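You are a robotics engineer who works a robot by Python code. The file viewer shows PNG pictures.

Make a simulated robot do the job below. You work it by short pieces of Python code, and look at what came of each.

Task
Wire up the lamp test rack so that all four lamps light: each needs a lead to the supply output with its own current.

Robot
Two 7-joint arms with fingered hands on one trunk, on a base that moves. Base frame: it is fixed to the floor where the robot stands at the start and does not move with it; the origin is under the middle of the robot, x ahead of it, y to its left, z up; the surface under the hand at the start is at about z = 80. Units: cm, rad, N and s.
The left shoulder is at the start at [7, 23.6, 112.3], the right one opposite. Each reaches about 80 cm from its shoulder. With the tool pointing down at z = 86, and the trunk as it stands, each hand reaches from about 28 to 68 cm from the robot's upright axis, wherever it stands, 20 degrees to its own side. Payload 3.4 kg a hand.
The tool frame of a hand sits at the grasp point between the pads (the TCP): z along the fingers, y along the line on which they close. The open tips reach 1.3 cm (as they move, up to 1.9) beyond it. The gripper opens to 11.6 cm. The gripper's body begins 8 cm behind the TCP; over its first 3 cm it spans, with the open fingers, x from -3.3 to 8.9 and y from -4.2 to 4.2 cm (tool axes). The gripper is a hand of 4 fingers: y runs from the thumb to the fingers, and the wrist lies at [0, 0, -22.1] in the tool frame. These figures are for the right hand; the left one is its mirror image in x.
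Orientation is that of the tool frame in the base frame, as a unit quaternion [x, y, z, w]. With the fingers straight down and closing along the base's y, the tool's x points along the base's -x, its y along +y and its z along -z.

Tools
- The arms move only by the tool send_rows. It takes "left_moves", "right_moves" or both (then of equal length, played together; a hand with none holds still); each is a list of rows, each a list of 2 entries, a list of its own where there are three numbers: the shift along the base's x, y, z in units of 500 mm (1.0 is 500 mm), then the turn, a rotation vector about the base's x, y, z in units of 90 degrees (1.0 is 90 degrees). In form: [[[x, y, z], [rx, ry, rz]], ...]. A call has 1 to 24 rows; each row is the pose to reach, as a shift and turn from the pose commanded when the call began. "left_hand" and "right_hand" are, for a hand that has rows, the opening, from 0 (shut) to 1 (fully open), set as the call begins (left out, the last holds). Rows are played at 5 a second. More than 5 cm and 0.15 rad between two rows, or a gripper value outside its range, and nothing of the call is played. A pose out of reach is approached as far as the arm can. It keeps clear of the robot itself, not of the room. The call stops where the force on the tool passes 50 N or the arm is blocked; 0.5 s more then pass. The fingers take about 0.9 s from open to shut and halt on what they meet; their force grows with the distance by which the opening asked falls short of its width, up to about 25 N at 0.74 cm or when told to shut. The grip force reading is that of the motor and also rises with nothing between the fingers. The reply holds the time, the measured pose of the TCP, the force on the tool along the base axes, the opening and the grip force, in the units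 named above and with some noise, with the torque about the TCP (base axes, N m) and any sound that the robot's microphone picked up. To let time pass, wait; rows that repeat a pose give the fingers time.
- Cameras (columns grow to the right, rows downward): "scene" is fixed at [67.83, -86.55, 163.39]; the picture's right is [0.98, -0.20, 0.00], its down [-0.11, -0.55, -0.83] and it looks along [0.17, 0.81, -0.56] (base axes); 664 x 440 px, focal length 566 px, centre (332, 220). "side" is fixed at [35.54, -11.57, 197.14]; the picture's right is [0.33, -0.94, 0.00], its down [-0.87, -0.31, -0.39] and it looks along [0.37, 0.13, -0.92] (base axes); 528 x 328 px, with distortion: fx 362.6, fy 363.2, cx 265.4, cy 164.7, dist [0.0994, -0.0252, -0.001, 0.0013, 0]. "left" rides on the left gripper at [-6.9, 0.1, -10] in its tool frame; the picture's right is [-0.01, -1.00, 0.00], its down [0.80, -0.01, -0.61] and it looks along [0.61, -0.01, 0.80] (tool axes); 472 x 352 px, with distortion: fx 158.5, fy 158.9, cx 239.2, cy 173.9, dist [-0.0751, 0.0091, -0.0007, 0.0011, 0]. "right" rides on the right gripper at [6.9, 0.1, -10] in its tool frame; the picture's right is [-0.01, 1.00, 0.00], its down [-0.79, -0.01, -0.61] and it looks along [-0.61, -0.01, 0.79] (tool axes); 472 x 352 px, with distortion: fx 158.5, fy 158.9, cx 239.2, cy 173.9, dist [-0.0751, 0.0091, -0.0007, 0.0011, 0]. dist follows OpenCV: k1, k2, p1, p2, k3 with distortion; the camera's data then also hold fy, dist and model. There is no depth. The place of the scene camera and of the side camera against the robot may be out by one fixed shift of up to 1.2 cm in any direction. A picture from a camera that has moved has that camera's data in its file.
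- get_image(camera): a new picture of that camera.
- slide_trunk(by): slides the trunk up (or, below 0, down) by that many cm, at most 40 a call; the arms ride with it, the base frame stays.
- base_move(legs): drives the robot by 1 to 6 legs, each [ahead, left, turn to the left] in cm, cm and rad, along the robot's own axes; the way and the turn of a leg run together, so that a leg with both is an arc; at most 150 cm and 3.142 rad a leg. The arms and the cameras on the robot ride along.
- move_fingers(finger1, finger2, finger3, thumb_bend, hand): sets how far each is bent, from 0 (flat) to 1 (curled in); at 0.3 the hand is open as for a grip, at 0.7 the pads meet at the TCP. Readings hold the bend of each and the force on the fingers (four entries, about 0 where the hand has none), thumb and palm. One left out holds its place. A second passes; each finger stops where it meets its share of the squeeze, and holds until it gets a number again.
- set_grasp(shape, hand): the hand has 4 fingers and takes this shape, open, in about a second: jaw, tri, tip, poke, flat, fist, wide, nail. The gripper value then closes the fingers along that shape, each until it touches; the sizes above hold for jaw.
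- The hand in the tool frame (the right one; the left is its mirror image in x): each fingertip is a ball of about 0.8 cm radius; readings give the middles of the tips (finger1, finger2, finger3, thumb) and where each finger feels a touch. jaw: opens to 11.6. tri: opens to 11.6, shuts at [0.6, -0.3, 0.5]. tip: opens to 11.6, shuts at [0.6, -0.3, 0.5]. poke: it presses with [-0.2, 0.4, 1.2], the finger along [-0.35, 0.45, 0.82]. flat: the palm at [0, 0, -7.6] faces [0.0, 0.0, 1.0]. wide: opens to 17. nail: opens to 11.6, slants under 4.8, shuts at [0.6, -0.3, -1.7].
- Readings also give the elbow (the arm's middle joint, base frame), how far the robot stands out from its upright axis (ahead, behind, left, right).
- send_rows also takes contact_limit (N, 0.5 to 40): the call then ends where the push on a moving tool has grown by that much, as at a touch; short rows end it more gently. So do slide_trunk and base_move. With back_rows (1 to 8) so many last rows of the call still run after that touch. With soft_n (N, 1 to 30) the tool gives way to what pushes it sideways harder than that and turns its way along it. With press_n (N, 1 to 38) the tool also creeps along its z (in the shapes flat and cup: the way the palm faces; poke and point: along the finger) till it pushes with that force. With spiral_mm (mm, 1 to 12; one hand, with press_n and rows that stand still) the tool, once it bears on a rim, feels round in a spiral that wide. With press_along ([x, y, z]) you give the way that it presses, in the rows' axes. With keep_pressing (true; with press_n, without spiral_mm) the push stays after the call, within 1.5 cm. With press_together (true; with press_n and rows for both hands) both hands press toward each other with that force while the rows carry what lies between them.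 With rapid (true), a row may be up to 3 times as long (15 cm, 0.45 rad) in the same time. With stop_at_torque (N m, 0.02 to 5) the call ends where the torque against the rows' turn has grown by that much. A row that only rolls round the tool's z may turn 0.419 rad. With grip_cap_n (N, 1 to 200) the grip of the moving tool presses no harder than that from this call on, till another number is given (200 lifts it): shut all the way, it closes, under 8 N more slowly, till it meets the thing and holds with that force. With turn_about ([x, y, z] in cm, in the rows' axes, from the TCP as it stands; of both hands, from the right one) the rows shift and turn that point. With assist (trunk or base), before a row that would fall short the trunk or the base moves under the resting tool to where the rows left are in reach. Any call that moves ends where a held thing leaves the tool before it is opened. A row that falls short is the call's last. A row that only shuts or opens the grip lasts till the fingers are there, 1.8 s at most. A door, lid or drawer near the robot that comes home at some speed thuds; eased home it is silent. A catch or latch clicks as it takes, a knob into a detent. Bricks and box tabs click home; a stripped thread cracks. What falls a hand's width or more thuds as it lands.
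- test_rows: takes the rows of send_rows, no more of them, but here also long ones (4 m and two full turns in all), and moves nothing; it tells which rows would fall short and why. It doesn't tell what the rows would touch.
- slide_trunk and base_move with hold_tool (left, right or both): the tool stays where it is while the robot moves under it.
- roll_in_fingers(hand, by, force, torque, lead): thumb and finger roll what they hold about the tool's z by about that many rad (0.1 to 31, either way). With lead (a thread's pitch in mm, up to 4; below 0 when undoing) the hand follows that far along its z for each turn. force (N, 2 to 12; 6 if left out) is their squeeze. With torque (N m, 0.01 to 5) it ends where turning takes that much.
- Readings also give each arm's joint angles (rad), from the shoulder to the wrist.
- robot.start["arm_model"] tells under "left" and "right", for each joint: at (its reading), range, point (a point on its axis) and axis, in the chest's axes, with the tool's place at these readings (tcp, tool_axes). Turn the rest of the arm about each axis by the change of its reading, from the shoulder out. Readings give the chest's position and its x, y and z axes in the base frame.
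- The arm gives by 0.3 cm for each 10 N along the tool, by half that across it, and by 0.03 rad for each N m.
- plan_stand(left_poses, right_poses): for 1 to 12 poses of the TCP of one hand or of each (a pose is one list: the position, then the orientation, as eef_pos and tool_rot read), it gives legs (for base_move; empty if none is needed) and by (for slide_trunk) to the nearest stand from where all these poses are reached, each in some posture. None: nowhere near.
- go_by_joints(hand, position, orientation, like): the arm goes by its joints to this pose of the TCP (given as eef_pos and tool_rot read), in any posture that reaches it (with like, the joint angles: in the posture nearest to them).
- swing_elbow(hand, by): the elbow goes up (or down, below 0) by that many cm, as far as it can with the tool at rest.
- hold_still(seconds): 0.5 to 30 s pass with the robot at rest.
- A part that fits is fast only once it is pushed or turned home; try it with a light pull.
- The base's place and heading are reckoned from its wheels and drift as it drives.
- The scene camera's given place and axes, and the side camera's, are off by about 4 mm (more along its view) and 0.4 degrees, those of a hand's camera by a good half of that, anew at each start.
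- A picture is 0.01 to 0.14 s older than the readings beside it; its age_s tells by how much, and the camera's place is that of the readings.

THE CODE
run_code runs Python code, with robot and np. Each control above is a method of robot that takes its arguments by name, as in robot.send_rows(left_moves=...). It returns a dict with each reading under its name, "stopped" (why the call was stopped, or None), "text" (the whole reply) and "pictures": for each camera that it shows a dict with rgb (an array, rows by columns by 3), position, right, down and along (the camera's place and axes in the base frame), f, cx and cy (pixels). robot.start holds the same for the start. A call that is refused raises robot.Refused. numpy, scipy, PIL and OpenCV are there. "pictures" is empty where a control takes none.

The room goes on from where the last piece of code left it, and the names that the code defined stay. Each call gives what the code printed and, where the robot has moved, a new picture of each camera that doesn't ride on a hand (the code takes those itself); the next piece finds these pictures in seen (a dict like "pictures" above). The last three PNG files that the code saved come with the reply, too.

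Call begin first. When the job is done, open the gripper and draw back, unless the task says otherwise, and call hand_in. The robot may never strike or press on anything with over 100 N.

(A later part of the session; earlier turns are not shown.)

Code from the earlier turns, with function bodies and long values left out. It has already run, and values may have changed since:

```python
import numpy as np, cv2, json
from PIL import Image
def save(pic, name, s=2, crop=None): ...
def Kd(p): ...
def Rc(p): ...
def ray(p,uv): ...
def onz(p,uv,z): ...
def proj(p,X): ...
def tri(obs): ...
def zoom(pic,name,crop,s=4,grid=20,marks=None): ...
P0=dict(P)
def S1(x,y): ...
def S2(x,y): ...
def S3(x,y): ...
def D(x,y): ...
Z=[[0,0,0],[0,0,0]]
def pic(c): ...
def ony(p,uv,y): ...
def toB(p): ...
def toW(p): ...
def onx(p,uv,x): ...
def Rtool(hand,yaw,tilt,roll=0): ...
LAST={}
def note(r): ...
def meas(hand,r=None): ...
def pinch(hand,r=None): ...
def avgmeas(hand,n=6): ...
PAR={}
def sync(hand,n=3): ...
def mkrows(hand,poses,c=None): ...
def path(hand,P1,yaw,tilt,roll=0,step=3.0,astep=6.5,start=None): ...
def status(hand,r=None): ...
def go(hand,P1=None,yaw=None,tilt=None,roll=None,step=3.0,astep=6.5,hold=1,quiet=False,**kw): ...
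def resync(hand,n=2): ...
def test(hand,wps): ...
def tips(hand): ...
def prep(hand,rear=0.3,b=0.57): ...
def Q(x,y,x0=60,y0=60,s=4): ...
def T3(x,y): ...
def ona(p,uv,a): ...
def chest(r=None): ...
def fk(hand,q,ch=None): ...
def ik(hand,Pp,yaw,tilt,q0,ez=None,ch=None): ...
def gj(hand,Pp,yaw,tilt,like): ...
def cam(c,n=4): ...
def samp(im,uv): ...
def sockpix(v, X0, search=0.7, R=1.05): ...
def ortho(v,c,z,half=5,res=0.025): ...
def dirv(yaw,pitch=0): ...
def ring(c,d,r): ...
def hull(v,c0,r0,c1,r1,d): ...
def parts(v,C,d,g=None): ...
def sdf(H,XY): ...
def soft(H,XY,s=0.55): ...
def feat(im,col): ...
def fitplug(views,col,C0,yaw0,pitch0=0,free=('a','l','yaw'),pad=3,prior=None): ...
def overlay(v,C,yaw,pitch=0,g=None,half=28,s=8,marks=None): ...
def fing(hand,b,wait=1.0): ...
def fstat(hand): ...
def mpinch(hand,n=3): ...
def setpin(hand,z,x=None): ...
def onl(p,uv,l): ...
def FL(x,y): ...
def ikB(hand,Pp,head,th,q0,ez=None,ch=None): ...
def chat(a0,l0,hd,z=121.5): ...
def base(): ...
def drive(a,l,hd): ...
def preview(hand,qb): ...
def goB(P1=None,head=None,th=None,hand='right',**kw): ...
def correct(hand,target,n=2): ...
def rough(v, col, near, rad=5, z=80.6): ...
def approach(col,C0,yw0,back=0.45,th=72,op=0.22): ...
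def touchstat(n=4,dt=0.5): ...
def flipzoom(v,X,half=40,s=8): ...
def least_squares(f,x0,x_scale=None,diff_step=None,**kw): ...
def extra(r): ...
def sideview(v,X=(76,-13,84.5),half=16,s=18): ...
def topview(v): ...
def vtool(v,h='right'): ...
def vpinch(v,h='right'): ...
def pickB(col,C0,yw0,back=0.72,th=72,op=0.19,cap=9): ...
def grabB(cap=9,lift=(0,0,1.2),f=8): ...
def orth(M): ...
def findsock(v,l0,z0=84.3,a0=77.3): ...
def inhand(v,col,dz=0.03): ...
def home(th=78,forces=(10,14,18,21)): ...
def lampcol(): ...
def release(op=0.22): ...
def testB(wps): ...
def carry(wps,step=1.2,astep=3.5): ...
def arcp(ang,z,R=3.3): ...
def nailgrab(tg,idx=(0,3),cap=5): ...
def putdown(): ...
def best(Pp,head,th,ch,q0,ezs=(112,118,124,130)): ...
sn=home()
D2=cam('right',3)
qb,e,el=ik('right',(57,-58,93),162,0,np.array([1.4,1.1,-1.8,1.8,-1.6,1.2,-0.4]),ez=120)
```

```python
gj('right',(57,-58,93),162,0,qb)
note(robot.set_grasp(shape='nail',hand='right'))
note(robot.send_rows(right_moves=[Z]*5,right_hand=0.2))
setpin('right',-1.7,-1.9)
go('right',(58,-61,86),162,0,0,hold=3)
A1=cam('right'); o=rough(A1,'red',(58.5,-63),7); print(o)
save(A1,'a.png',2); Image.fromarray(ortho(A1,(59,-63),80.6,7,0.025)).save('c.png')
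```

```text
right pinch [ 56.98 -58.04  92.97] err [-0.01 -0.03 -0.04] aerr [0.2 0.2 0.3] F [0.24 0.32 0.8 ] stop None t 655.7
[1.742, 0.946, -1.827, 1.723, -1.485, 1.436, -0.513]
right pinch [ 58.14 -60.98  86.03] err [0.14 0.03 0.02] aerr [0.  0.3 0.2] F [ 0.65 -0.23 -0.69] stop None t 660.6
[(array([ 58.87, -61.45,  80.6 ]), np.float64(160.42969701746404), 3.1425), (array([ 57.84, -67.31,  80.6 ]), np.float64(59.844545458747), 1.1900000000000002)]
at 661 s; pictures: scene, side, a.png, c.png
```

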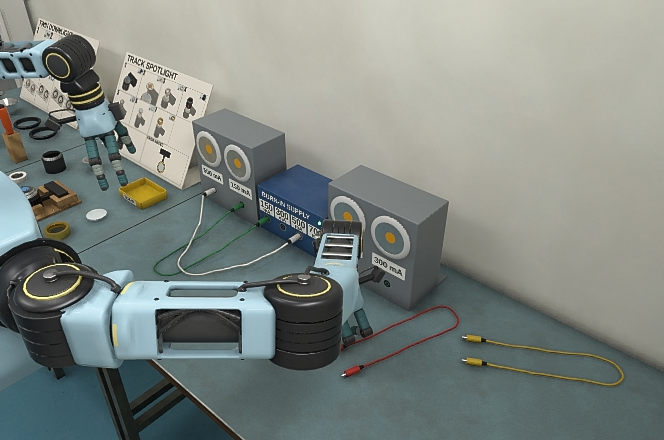

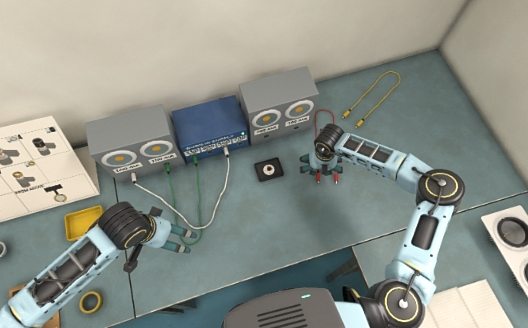

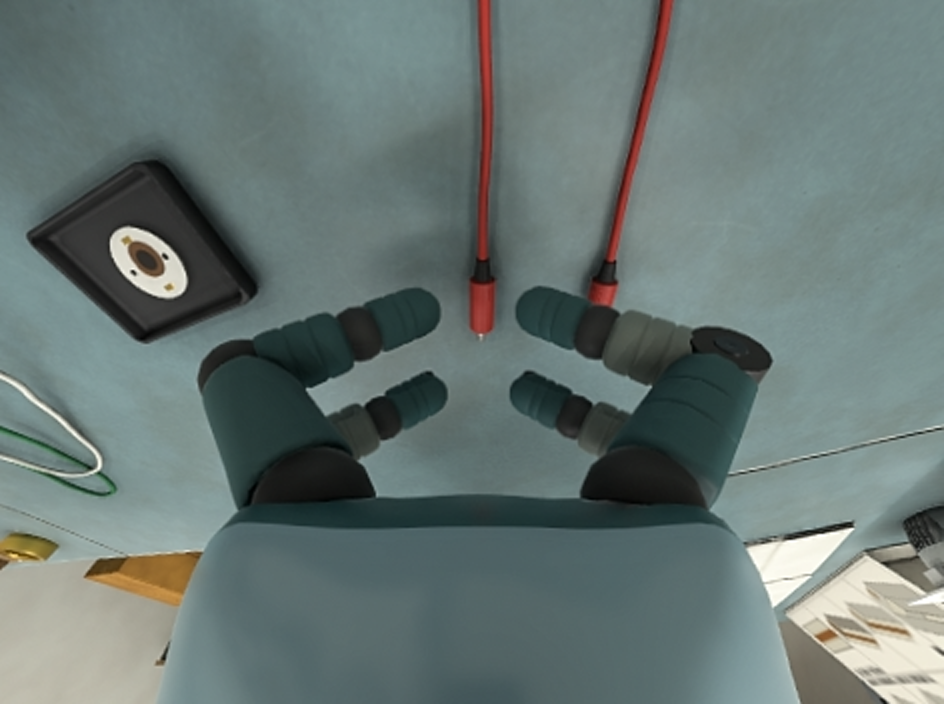

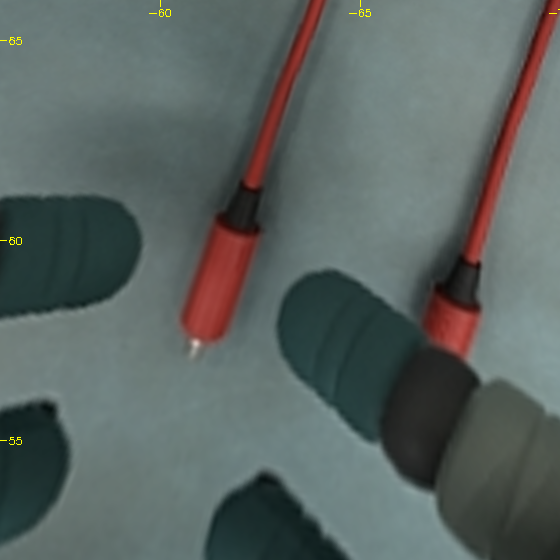

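```python
C,yw,pt,q=fitplug([A1],'red',(59.1,-61.55,80.5),161)
go('right',C+[0,0,2.2],yw,0,0,hold=3,quiet=True)
A1=cam('right'); C,yw,pt,q=fitplug([A1],'red',C,yw)
tg=C-dirv(yw)*0.1; tg[2]=81.45
nailgrab(tg)
def lead(wps,idx=1):
    for p,y in wps:
        r=go('right',p,y,0,0,step=1.2,astep=4,hold=0,quiet=True); t=r.get('right_touch')
        print(p,y,t,toB(r['right_ft_force']))
        if r['stopped'] or not t or t[idx] is None: return False
    return True
ok=lead([((49,-61.5,82.3),155),((41,-61,82.3),115),((44,-53,82.3),70),((51,-46,82.3),50)])
A2=cam('right',2); save(A2,'a.png',2)
```

```text
{'a': 59.09, 'l': -61.52, 'yaw': 161.28} rms 0.068
{'a': 59.28, 'l': -61.42, 'yaw': 161.17} rms 0.095
right pinch [ 59.27 -61.51  81.53] err [0.12 0.02 0.02] aerr [0.  0.  0.3] F [ 0.27  0.05 -0.13] stop None t 662.8
[0.1, 0.1, 0.0, 0.0, 0.0, 0.0]
[ 59.3  -61.58  80.94] [0.9, 1.4, 1.4, 0.0, 1.2, 0.0] [[1.77, 1.8, -0.79], [-1.96, 1.82, -0.9], [-1.89, -1.81, -0.79], [1.82, -1.78, -0.8]]
[ 59.32 -61.56  80.92] [ 1.94  0.79 -1.71 -1.96  1.17 -1.77 -1.84 -1.18 -1.79  1.95 -0.64 -1.64] [0.0, 3.7, 3.9, 0.0, 0.0, 0.0] [None, [-1.83, 0.55, -1.59], [-1.9, -0.69, -1.57], None]
right pinch [ 59.39 -61.56  81.7 ] err [ 0.06  0.   -0.22] aerr [-0.   0.2  0. ] F [-0.14  0.26  0.3 ] stop None t 667.6
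[0.0, 3.7, 3.7, 0.1, 0.0, 0.0] [None, [-1.85, 0.52, -1.64], [-1.86, -0.59, -1.55], None]
(49, -61.5, 82.3) 155 [None, [-1.83, 0.63, -1.54], [-1.93, -0.52, -1.57], None] [-0.48 -0.14 -0.1 ]
(41, -61, 82.3) 115 [None, [-1.8, 0.52, -1.53], [-1.91, -0.56, -1.65], None] [ 0.14 -0.48 -0.2 ]
(44, -53, 82.3) 70 [None, [-1.74, 0.69, -1.61], [-1.91, -0.57, -1.62], None] [-0.12 -0.16 -0.7 ]
(51, -46, 82.3) 50 [None, [-1.79, 0.61, -1.61], [-1.91, -0.61, -1.64], None] [ 0.46 -0.22 -0.9 ]
at 679 s; pictures: scene, side, a.png
```

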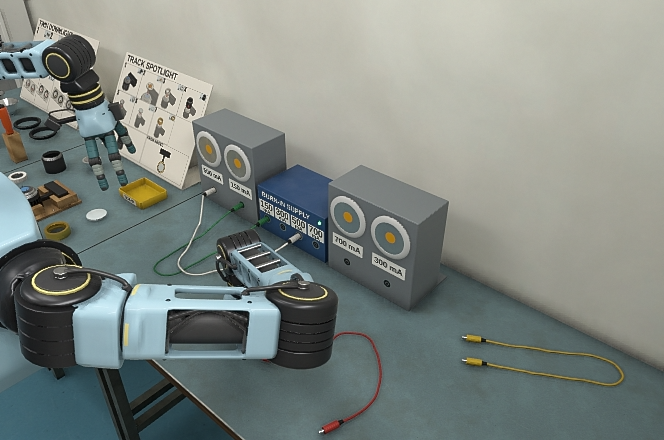

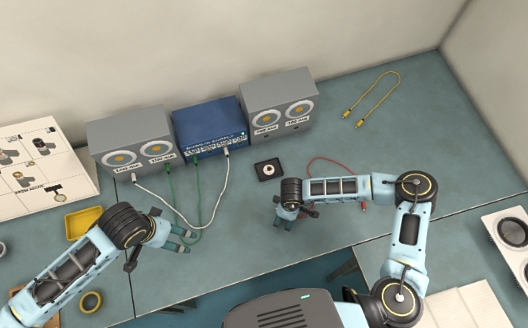

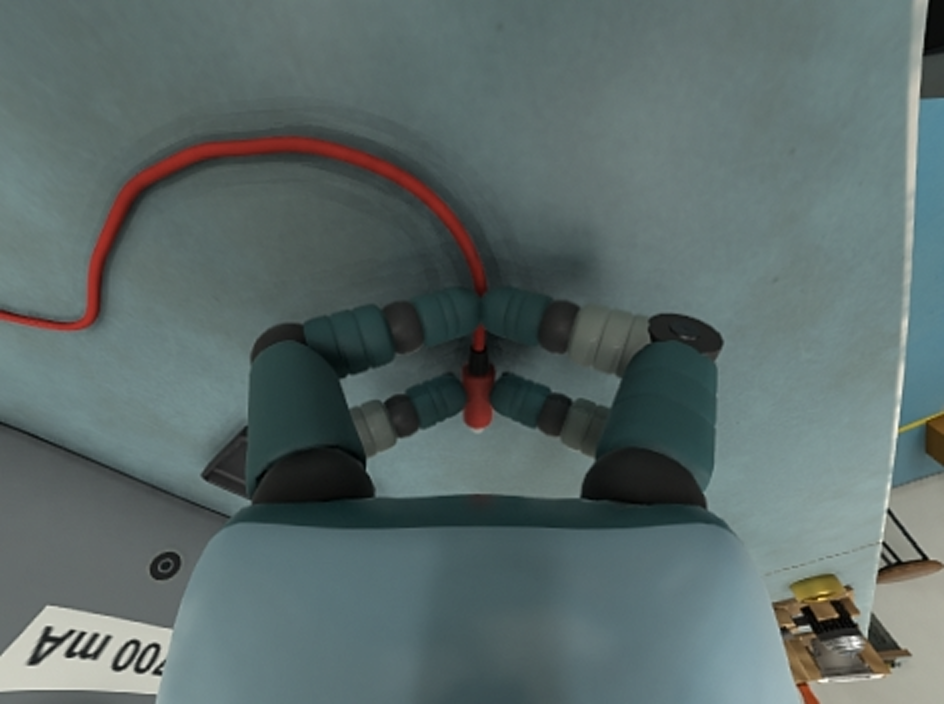

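```python
putdown()
go('right',(52,-52,97),70,0,0,hold=2)
go('right',(50,-62,100),120,0,0,hold=3)
A1=cam('right'); save(A1,'a.png',2); Image.fromarray(ortho(A1,(58,-62),80.4,26,0.065)).save('c.png')
```

```text
right pinch [ 50.91 -45.78  80.93] err [-0.08  0.23  0.02] aerr [ 0.4 -0.1  0.1] F [-0.28  0.46 -1.1 ] stop stopped in row 10 (right hand): the force on the tool changed by as much as was asked; the commanded pose now lies on the row's line, as far along as the tool got t 681.3
['time_s: 681.3', "right joints allow a turn about the tool's z of: [1.047, -4.887]", "stopped in row 10 (right hand): the force on the tool changed by as much as was asked; the commanded pose now lies on the row's line, as far along as the tool got"]
right pinch [ 50.89 -45.94  84.03] err [ 0.04 -0.1   0.09] aerr [-0. -0.  0.] F [-0.06 -0.12  0.19] stop None t 685.9
right pinch [ 52.16 -52.17  97.  ] err [ 0.16 -0.18  0.01] aerr [-0.4  0.  -0.2] F [-0.26 -0.3   0.43] stop None t 687.9
right pinch [ 49.92 -62.14  99.75] err [-0.08 -0.15 -0.24] aerr [ 0.1 -0.4 -0.3] F [-0.06 -0.35  0.05] stop None t 690.8
at 691 s; pictures: scene, side, a.png, c.png
```

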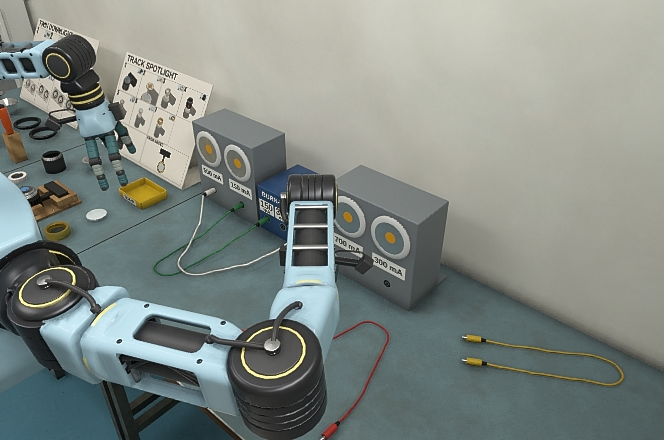

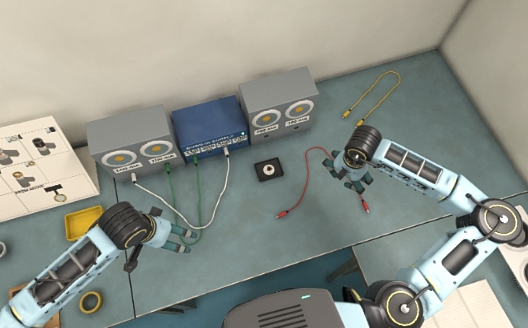

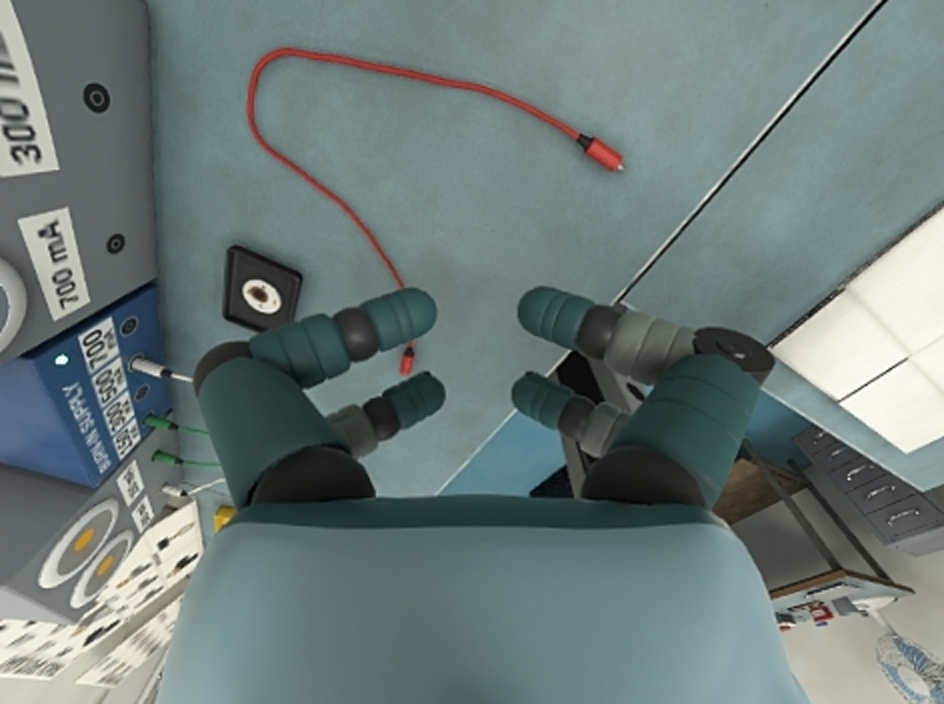

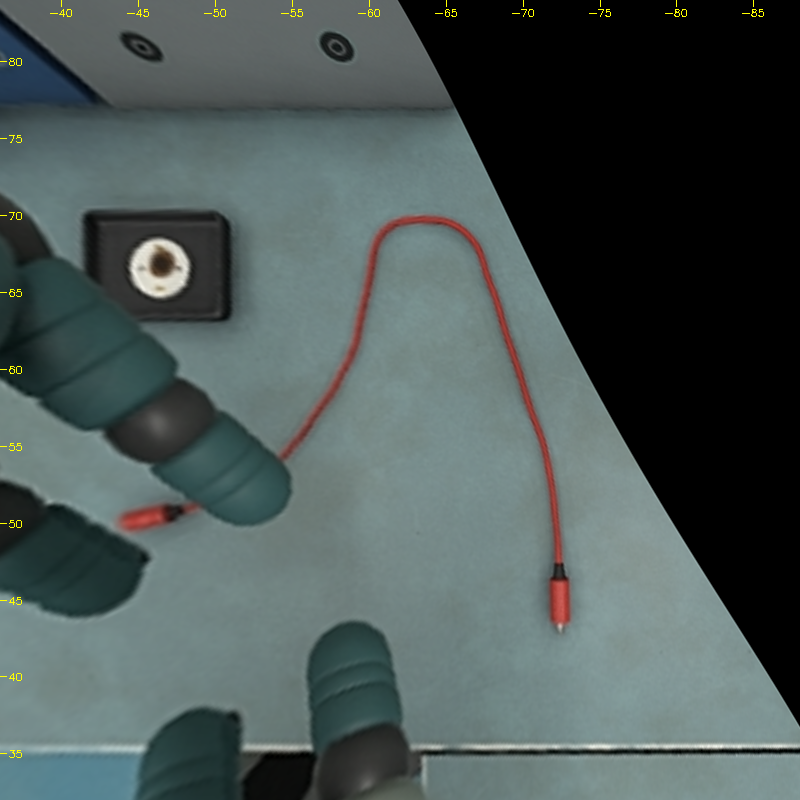

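```python
r=note(robot.set_grasp(shape='poke',hand='right')); r=note(robot.hold_still(seconds=1.5)); print(tips('right'),r['right_bend'])
A1=cam('right'); save(A1,'a.png',2)
zoom(cam('side',2),'b.png',(300,110,420,220),6)
```

```text
[[ 1.94  1.2  -2.16]
 [-1.9   1.2  -2.11]
 [-1.94 -1.21 -2.09]
 [ 0.18  0.01  0.53]] [0.73, 0.73, 0.73, 0.3]
at 694 s; pictures: scene, side, a.png, b.png
```

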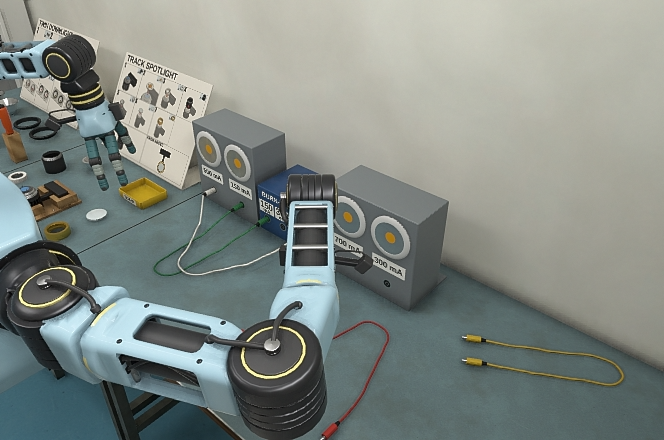

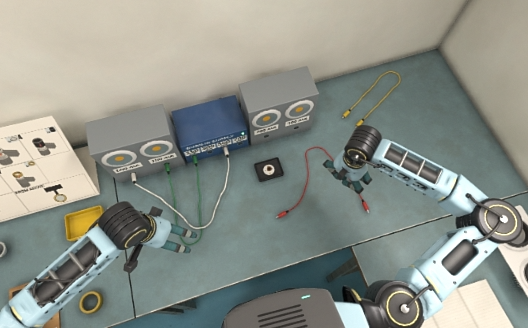

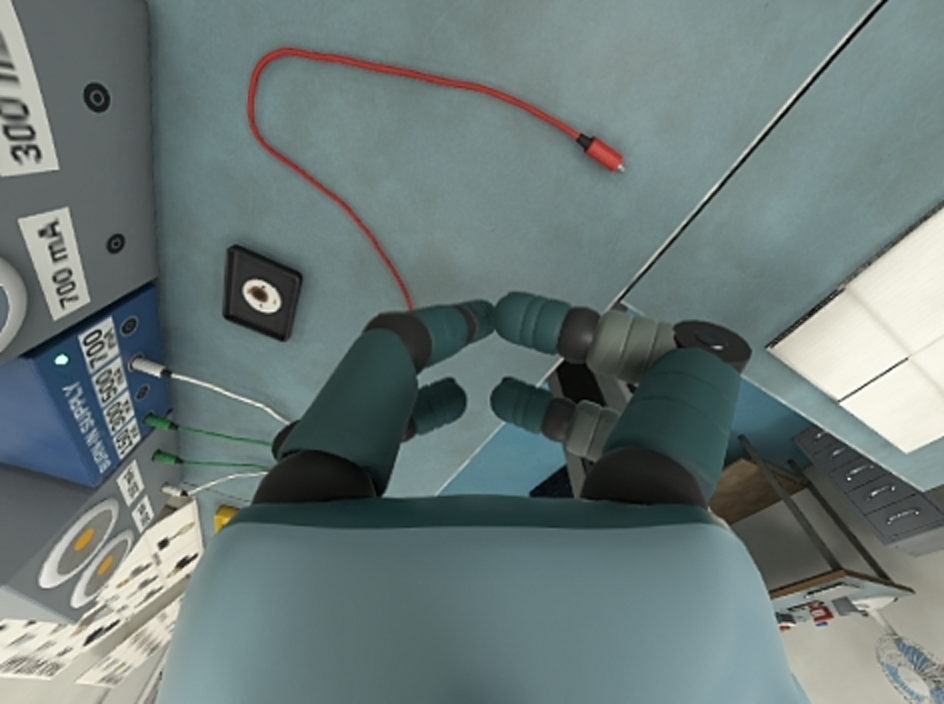

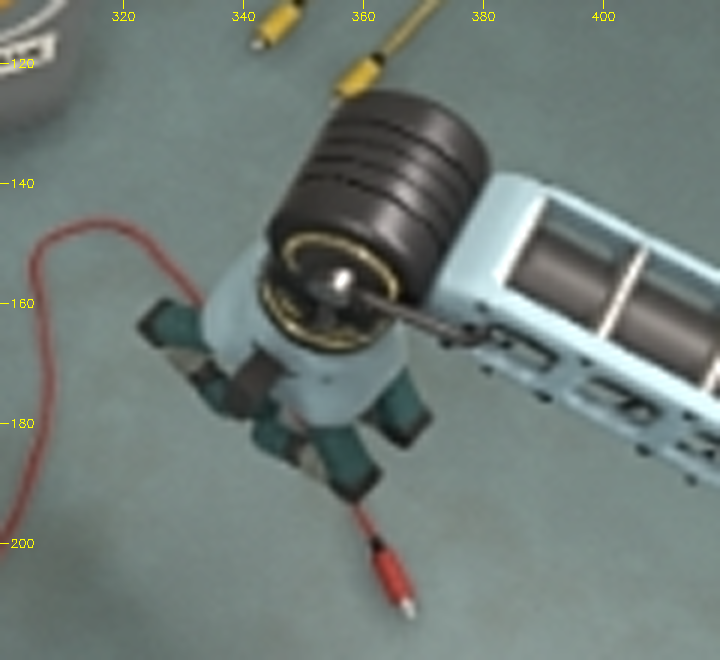

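```python
go('right',(52,-62,100),80,0,0,hold=1)
drive(23,-35.5,0)
setpin('right',0.53,0.18)
test('right',[((66.5,-63.5,84),70,0),((66.5,-63.5,81),70,0),((65,-75,81),65,0),((61,-87,81),50,0),((52,-96,81),30,0),((39,-99,81),10,0)])
go('right',(66.3,-63.6,84),70,0,0,hold=3)
A1=cam('right'); Image.fromarray(ortho(A1,(65,-63),80.3,8,0.03)).save('c.png')
```

```text
right pinch [ 52.09 -62.02 100.1 ] err [ 0.09 -0.02  0.1 ] aerr [-0.2 -0.2 -0.3] F [-0.82 -0.26  0.4 ] stop None t 695.9
base [ 22.78 -35.17  -0.49] None
{'right': (array([ 65.08, -64.77, 100.09]), np.float64(79.65761943758534), np.float64(-0.13489816252953185), np.float64(-0.21787589973343197)), 'left': (array([ 62.02, -17.51, 107.93]), np.float64(-38.9708007900548), np.float64(9.987136918628492), np.float64(-0.17293915901446466))}
10 every row is in reach
right fingertips at the last pose, as now bent (base frame): [[88.7, -56.1, 83.6], [91.2, -53.3, 83.6], [93.0, -55.0, 83.6], [90.7, -55.7, 80.9]]
right pinch [ 66.44 -63.77  83.91] err [ 0.14 -0.16 -0.09] aerr [-0.1  0.1  0.1] F [ 0.18 -0.11 -0.38] stop None t 702.1
at 702 s; pictures: scene, side, c.png
```

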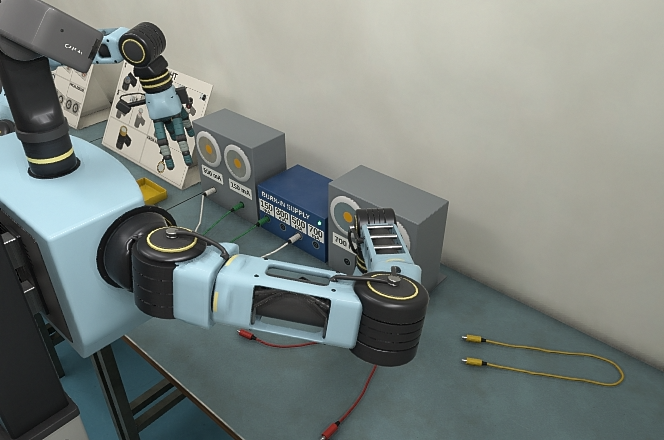

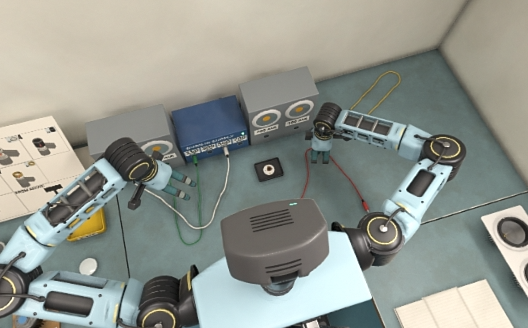

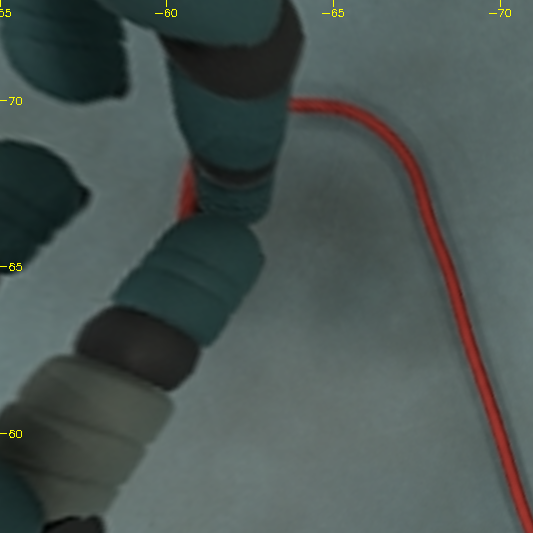

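```python
r=go('right',(66.8,-64.5,80.6),step=0.2,hold=0,contact_limit=1.5); print(r.get('right_touch'))
zt=PAR['right'][0][2]+0.1; print(zt)
def drag(wps,z,tilt=0):
    for p,y in wps:
        r=go('right',(p[0],p[1],z),y,tilt,0,step=1.0,astep=3,hold=0,quiet=True,contact_limit=6)
        print(p,pinch('right'),toB(r['right_ft_force']),r['right_finger forces'])
        if r['stopped']: return False
    return True
drag([((68.2,-66.5),70),((67.5,-77),65),((64,-87),55)],zt)
A1=cam('right',2); save(A1,'a.png',2)
```

```text
right pinch [ 66.54 -64.31  81.1 ] err [-0.26  0.19  0.5 ] aerr [-0.1  0.1  0.1] F [ 1.34 -0.38  0.8 ] stop stopped in row 17 (right hand): the force on the tool changed by as much as was asked; the commanded pose now lies on the row's line, as far along as the tool got t 706.0
['time_s: 706.0', "right joints allow a turn about the tool's z of: [1.92, -4.014]", "stopped in row 17 (right hand): the force on the tool changed by as much as was asked; the commanded pose now lies on the row's line, as far along as the tool got"]
None
81.21550577730987
(68.2, -66.5) [ 68.3  -66.59  81.31] [ 0.12 -0.84  1.  ] [0.0, 0.0, 0.1, 0.0, 0.0, 0.0]
(67.5, -77) [ 67.59 -77.05  81.4 ] [ 0.08 -0.06  0.1 ] [0.0, 0.0, 0.0, 0.0, 0.0, 0.0]
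(64, -87) [ 64.24 -87.05  81.29] [ 0.74 -0.18  0.1 ] [0.0, 0.0, 0.1, 0.0, 0.0, 0.1]
at 718 s; pictures: scene, side, a.png
```

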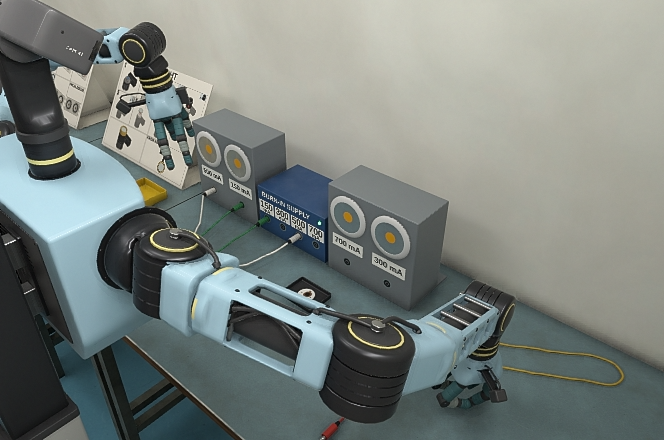

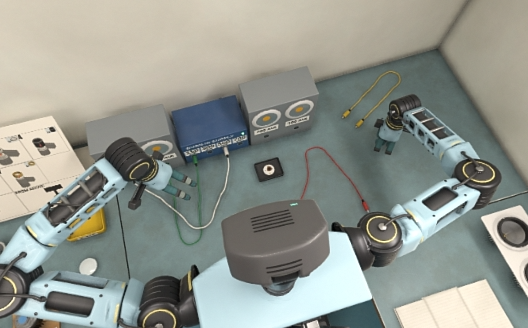

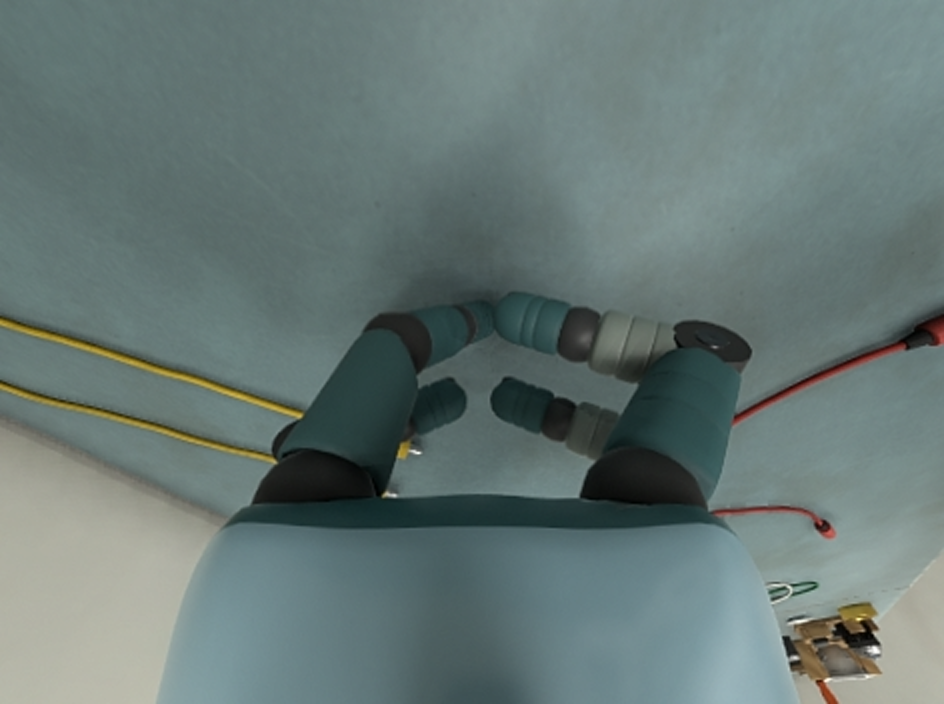

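```python
go('right',(64,-87,84),55,0,0,hold=0,quiet=True)
go('right',(66.5,-64.3,84),70,0,0,hold=1,quiet=True)
go('right',(66.5,-64.3,81.2),70,0,0,step=0.7,hold=2,quiet=True)
r=note(robot.send_rows(right_moves=[Z]*8,press_n=2)); print(pinch('right'),r.get('right_touch'),r['right_finger forces'])
resync('right',2); zt=PAR['right'][0][2]; print(zt)
def drag(wps,tilt=None,f=1.5):
    for p,y in wps:
        r=go('right',(p[0],p[1],PAR['right'][0][2]),y,tilt,0,step=1.0,astep=3,hold=0,quiet=True,press_n=f,press_along=[0,0,-1])
        print(p,pinch('right'),toB(r['right_ft_force']),r['right_finger forces'])
        if r['stopped']: return False
    return True
drag([((68.2,-66.5),70),((67.5,-77),65)],0)
A1=cam('right',2); save(A1,'a.png',2)
```

```text
[ 66.36 -64.26  81.16] [None, None, None, [0.23, -0.01, 1.59]] [0.0, 0.1, 0.1, 0.0, 3.0, 0.0]
81.18428712138636
(68.2, -66.5) [ 68.39 -66.38  81.01] [-0.04  0.78  1.  ] [0.0, 0.0, 0.1, 0.0, 1.4, 0.1]
(67.5, -77) [ 67.6 -76.9  81.1] [-0.96 -0.28  1.3 ] [0.0, 0.0, 0.1, 0.0, 1.6, 0.0]
at 730 s; pictures: scene, side, a.png
```

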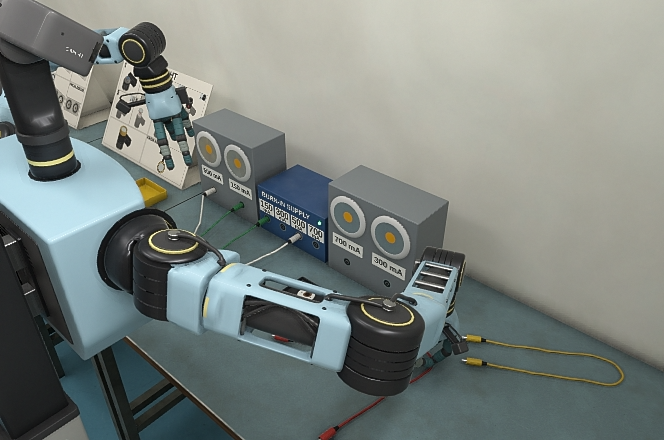

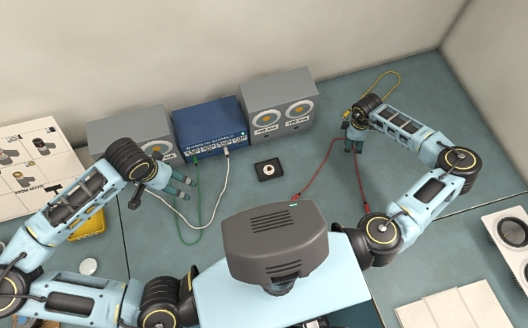

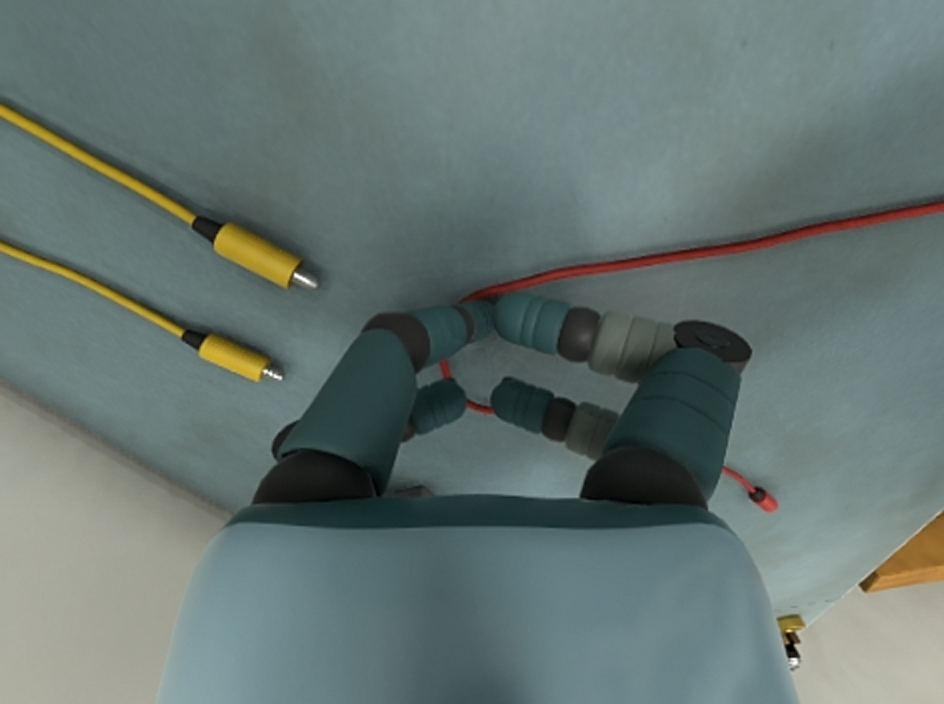

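```python
sd=cam('side',2)
print([onz(sd,uv,z) for uv in [(482,215),(497,290),(395,312),(484,278)] for z in (80,90)])
drag([((65,-87),55),((59,-97),40),((50,-103),25),((38,-105),10)],0)
A1=cam('right',2); save(A1,'a.png',2)
```

```text
[array([  31.12, -106.67,   80.  ]), array([  30.29, -100.18,   90.  ]), array([ 10.  , -98.61,  80.  ]), array([ 10.98, -92.8 ,  90.  ]), array([ 12.78, -67.68,  80.  ]), array([ 13.52, -64.51,  90.  ]), array([ 13.97, -96.91,  80.  ]), array([ 14.61, -91.26,  90.  ])]
(65, -87) [ 65.14 -86.94  80.96] [-0.08  0.06  2.5 ] [0.0, 0.0, 0.1, 0.0, 2.0, 0.0]
(59, -97) [ 59.18 -96.88  81.09] [0.04 0.22 1.  ] [0.0, 0.0, 0.0, 0.0, 1.6, 0.0]
(50, -103) [  49.97 -102.89   81.04] [ 0.66 -0.62  0.6 ] [0.0, 0.0, 0.0, 0.1, 2.0, 0.0]
(38, -105) [  38.13 -104.91   81.02] [0.92 1.06 0.7 ] [0.1, 0.0, 0.1, 0.1, 0.2, 0.0]
at 743 s; pictures: scene, side, a.png
```

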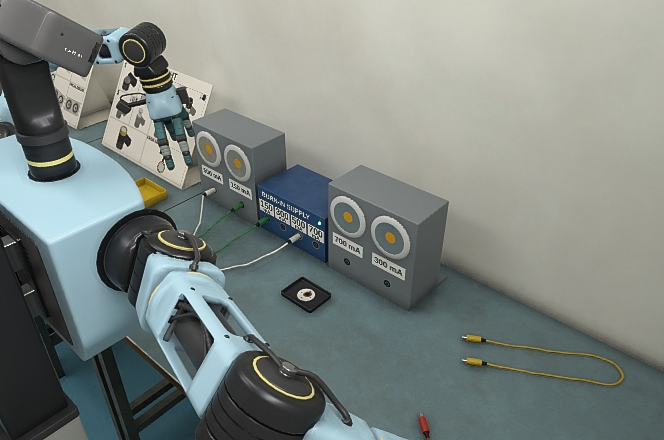

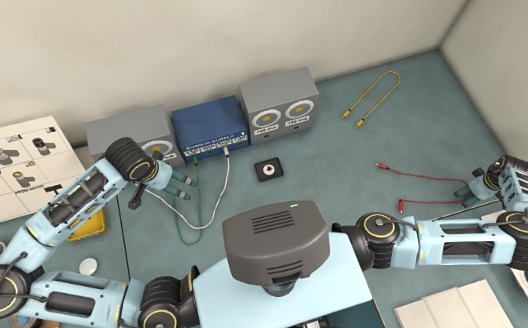

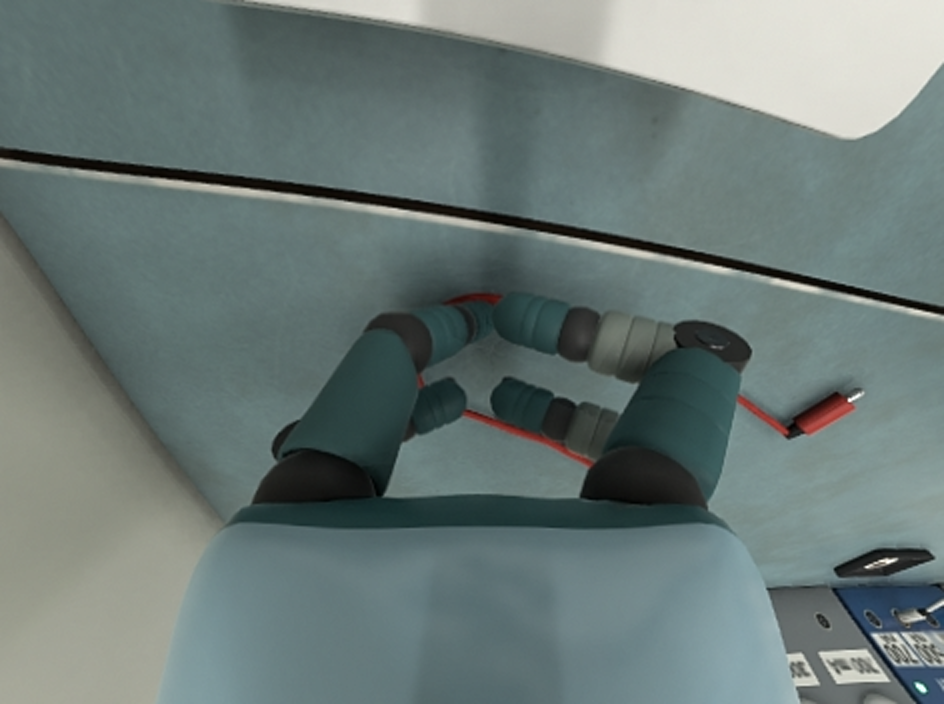

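```python
resync('right',1)
go('right',PAR['right'][0]+[0.5,0,5],step=1,hold=0,contact_limit=5)
go('right',(50,-95,92),25,0,0,hold=0)
go('right',(52,-82,98),50,0,0,hold=3)
sd=cam('side',3)
Image.fromarray(np.hstack([zoom(P0['side'],None,(400,170,528,328),4),zoom(sd,None,(400,170,528,328),4)])).save('b.png')
A1=cam('right'); save(A1,'a.png',2); Image.fromarray(ortho(A1,(50,-88),80.4,22,0.06)).save('c.png')
```

```text
right pinch [  38.42 -105.11   85.9 ] err [-0.21 -0.18 -0.12] aerr [ 0. -0. -0.] F [-0.08  0.06  0.3 ] stop None t 745.6
right pinch [ 49.83 -95.02  91.97] err [-0.17 -0.02 -0.03] aerr [0.  0.1 0. ] F [ 0.18  0.24 -0.4 ] stop None t 747.4
right pinch [ 51.91 -82.07  98.46] err [-0.09 -0.07  0.46] aerr [-0.3 -0.   0.1] F [-0.11  0.62  0.12] stop None t 749.0
at 749 s; pictures: scene, side, b.png, a.png, c.png
```

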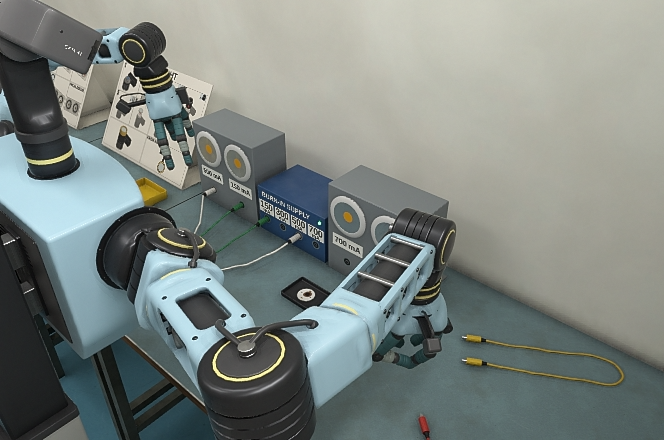

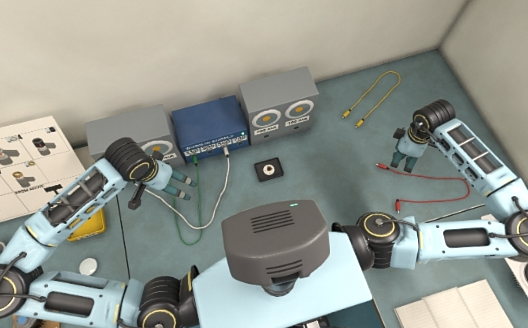

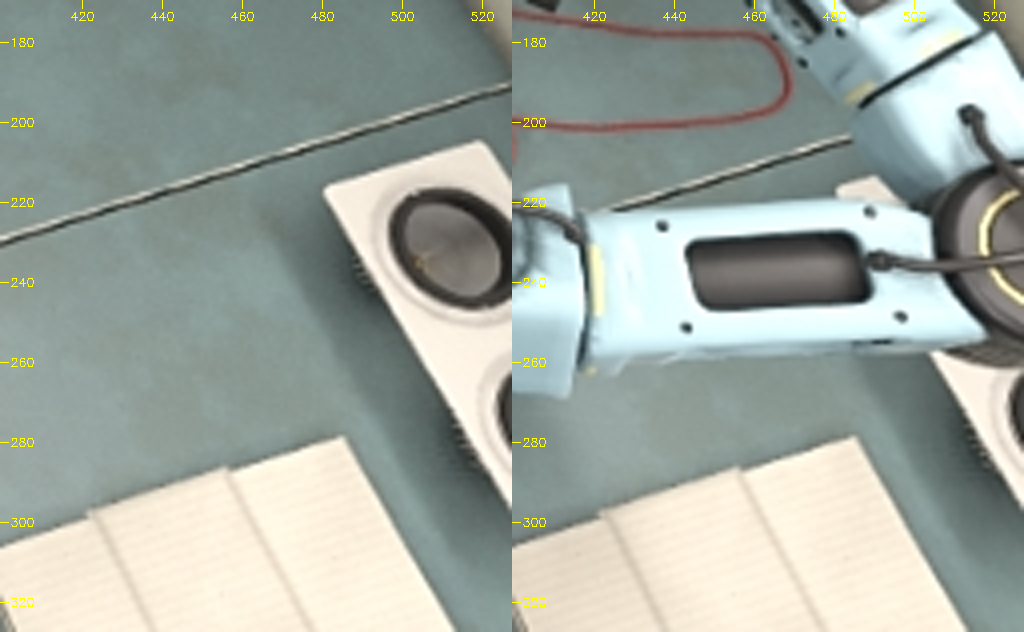

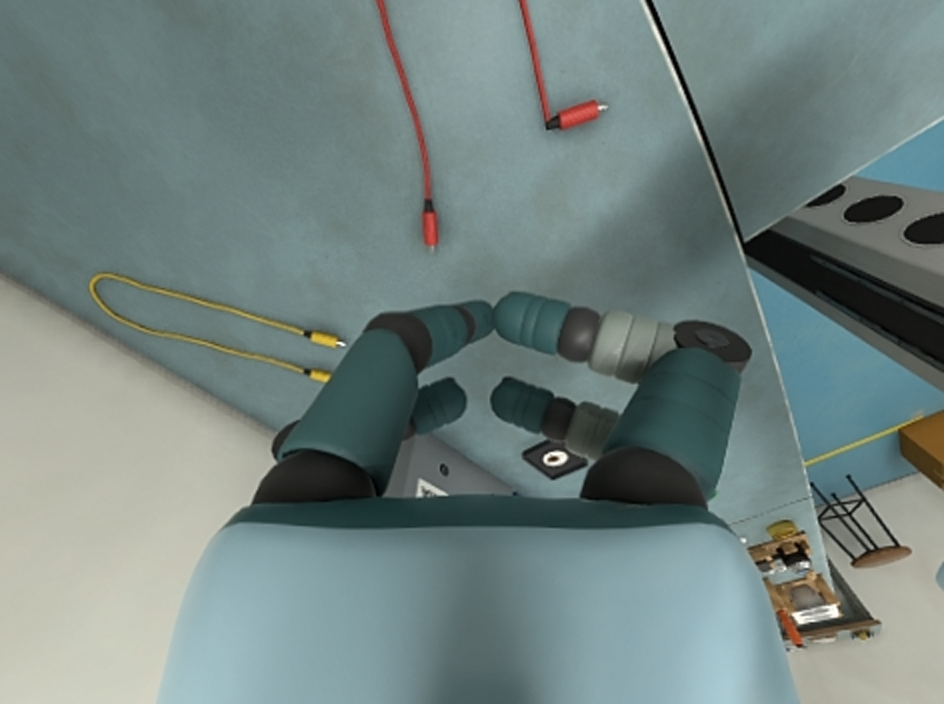

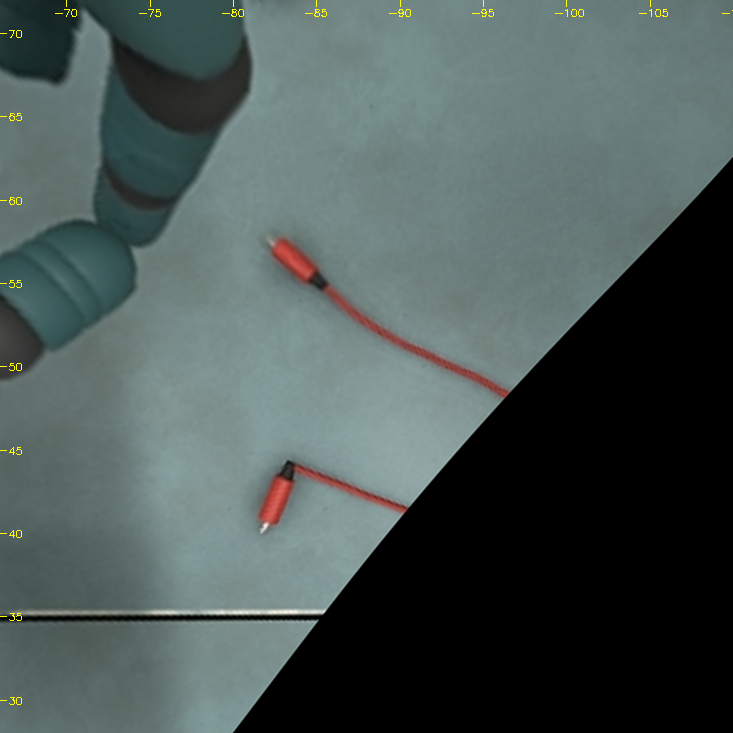

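```python
S=cam('scene',2); D=cam('side',2); A=cam('right',2)
from PIL import Image
Image.fromarray(S['rgb'].astype(np.uint8)).resize((1328,880),Image.LANCZOS).save('s.png')
Image.fromarray(D['rgb'].astype(np.uint8)).resize((1056,656),Image.LANCZOS).save('d.png')
Image.fromarray(A['rgb'].astype(np.uint8)).resize((1180,880),Image.LANCZOS).save('a.png')
```

```text
at 749 s; pictures: s.png, d.png, a.png
```

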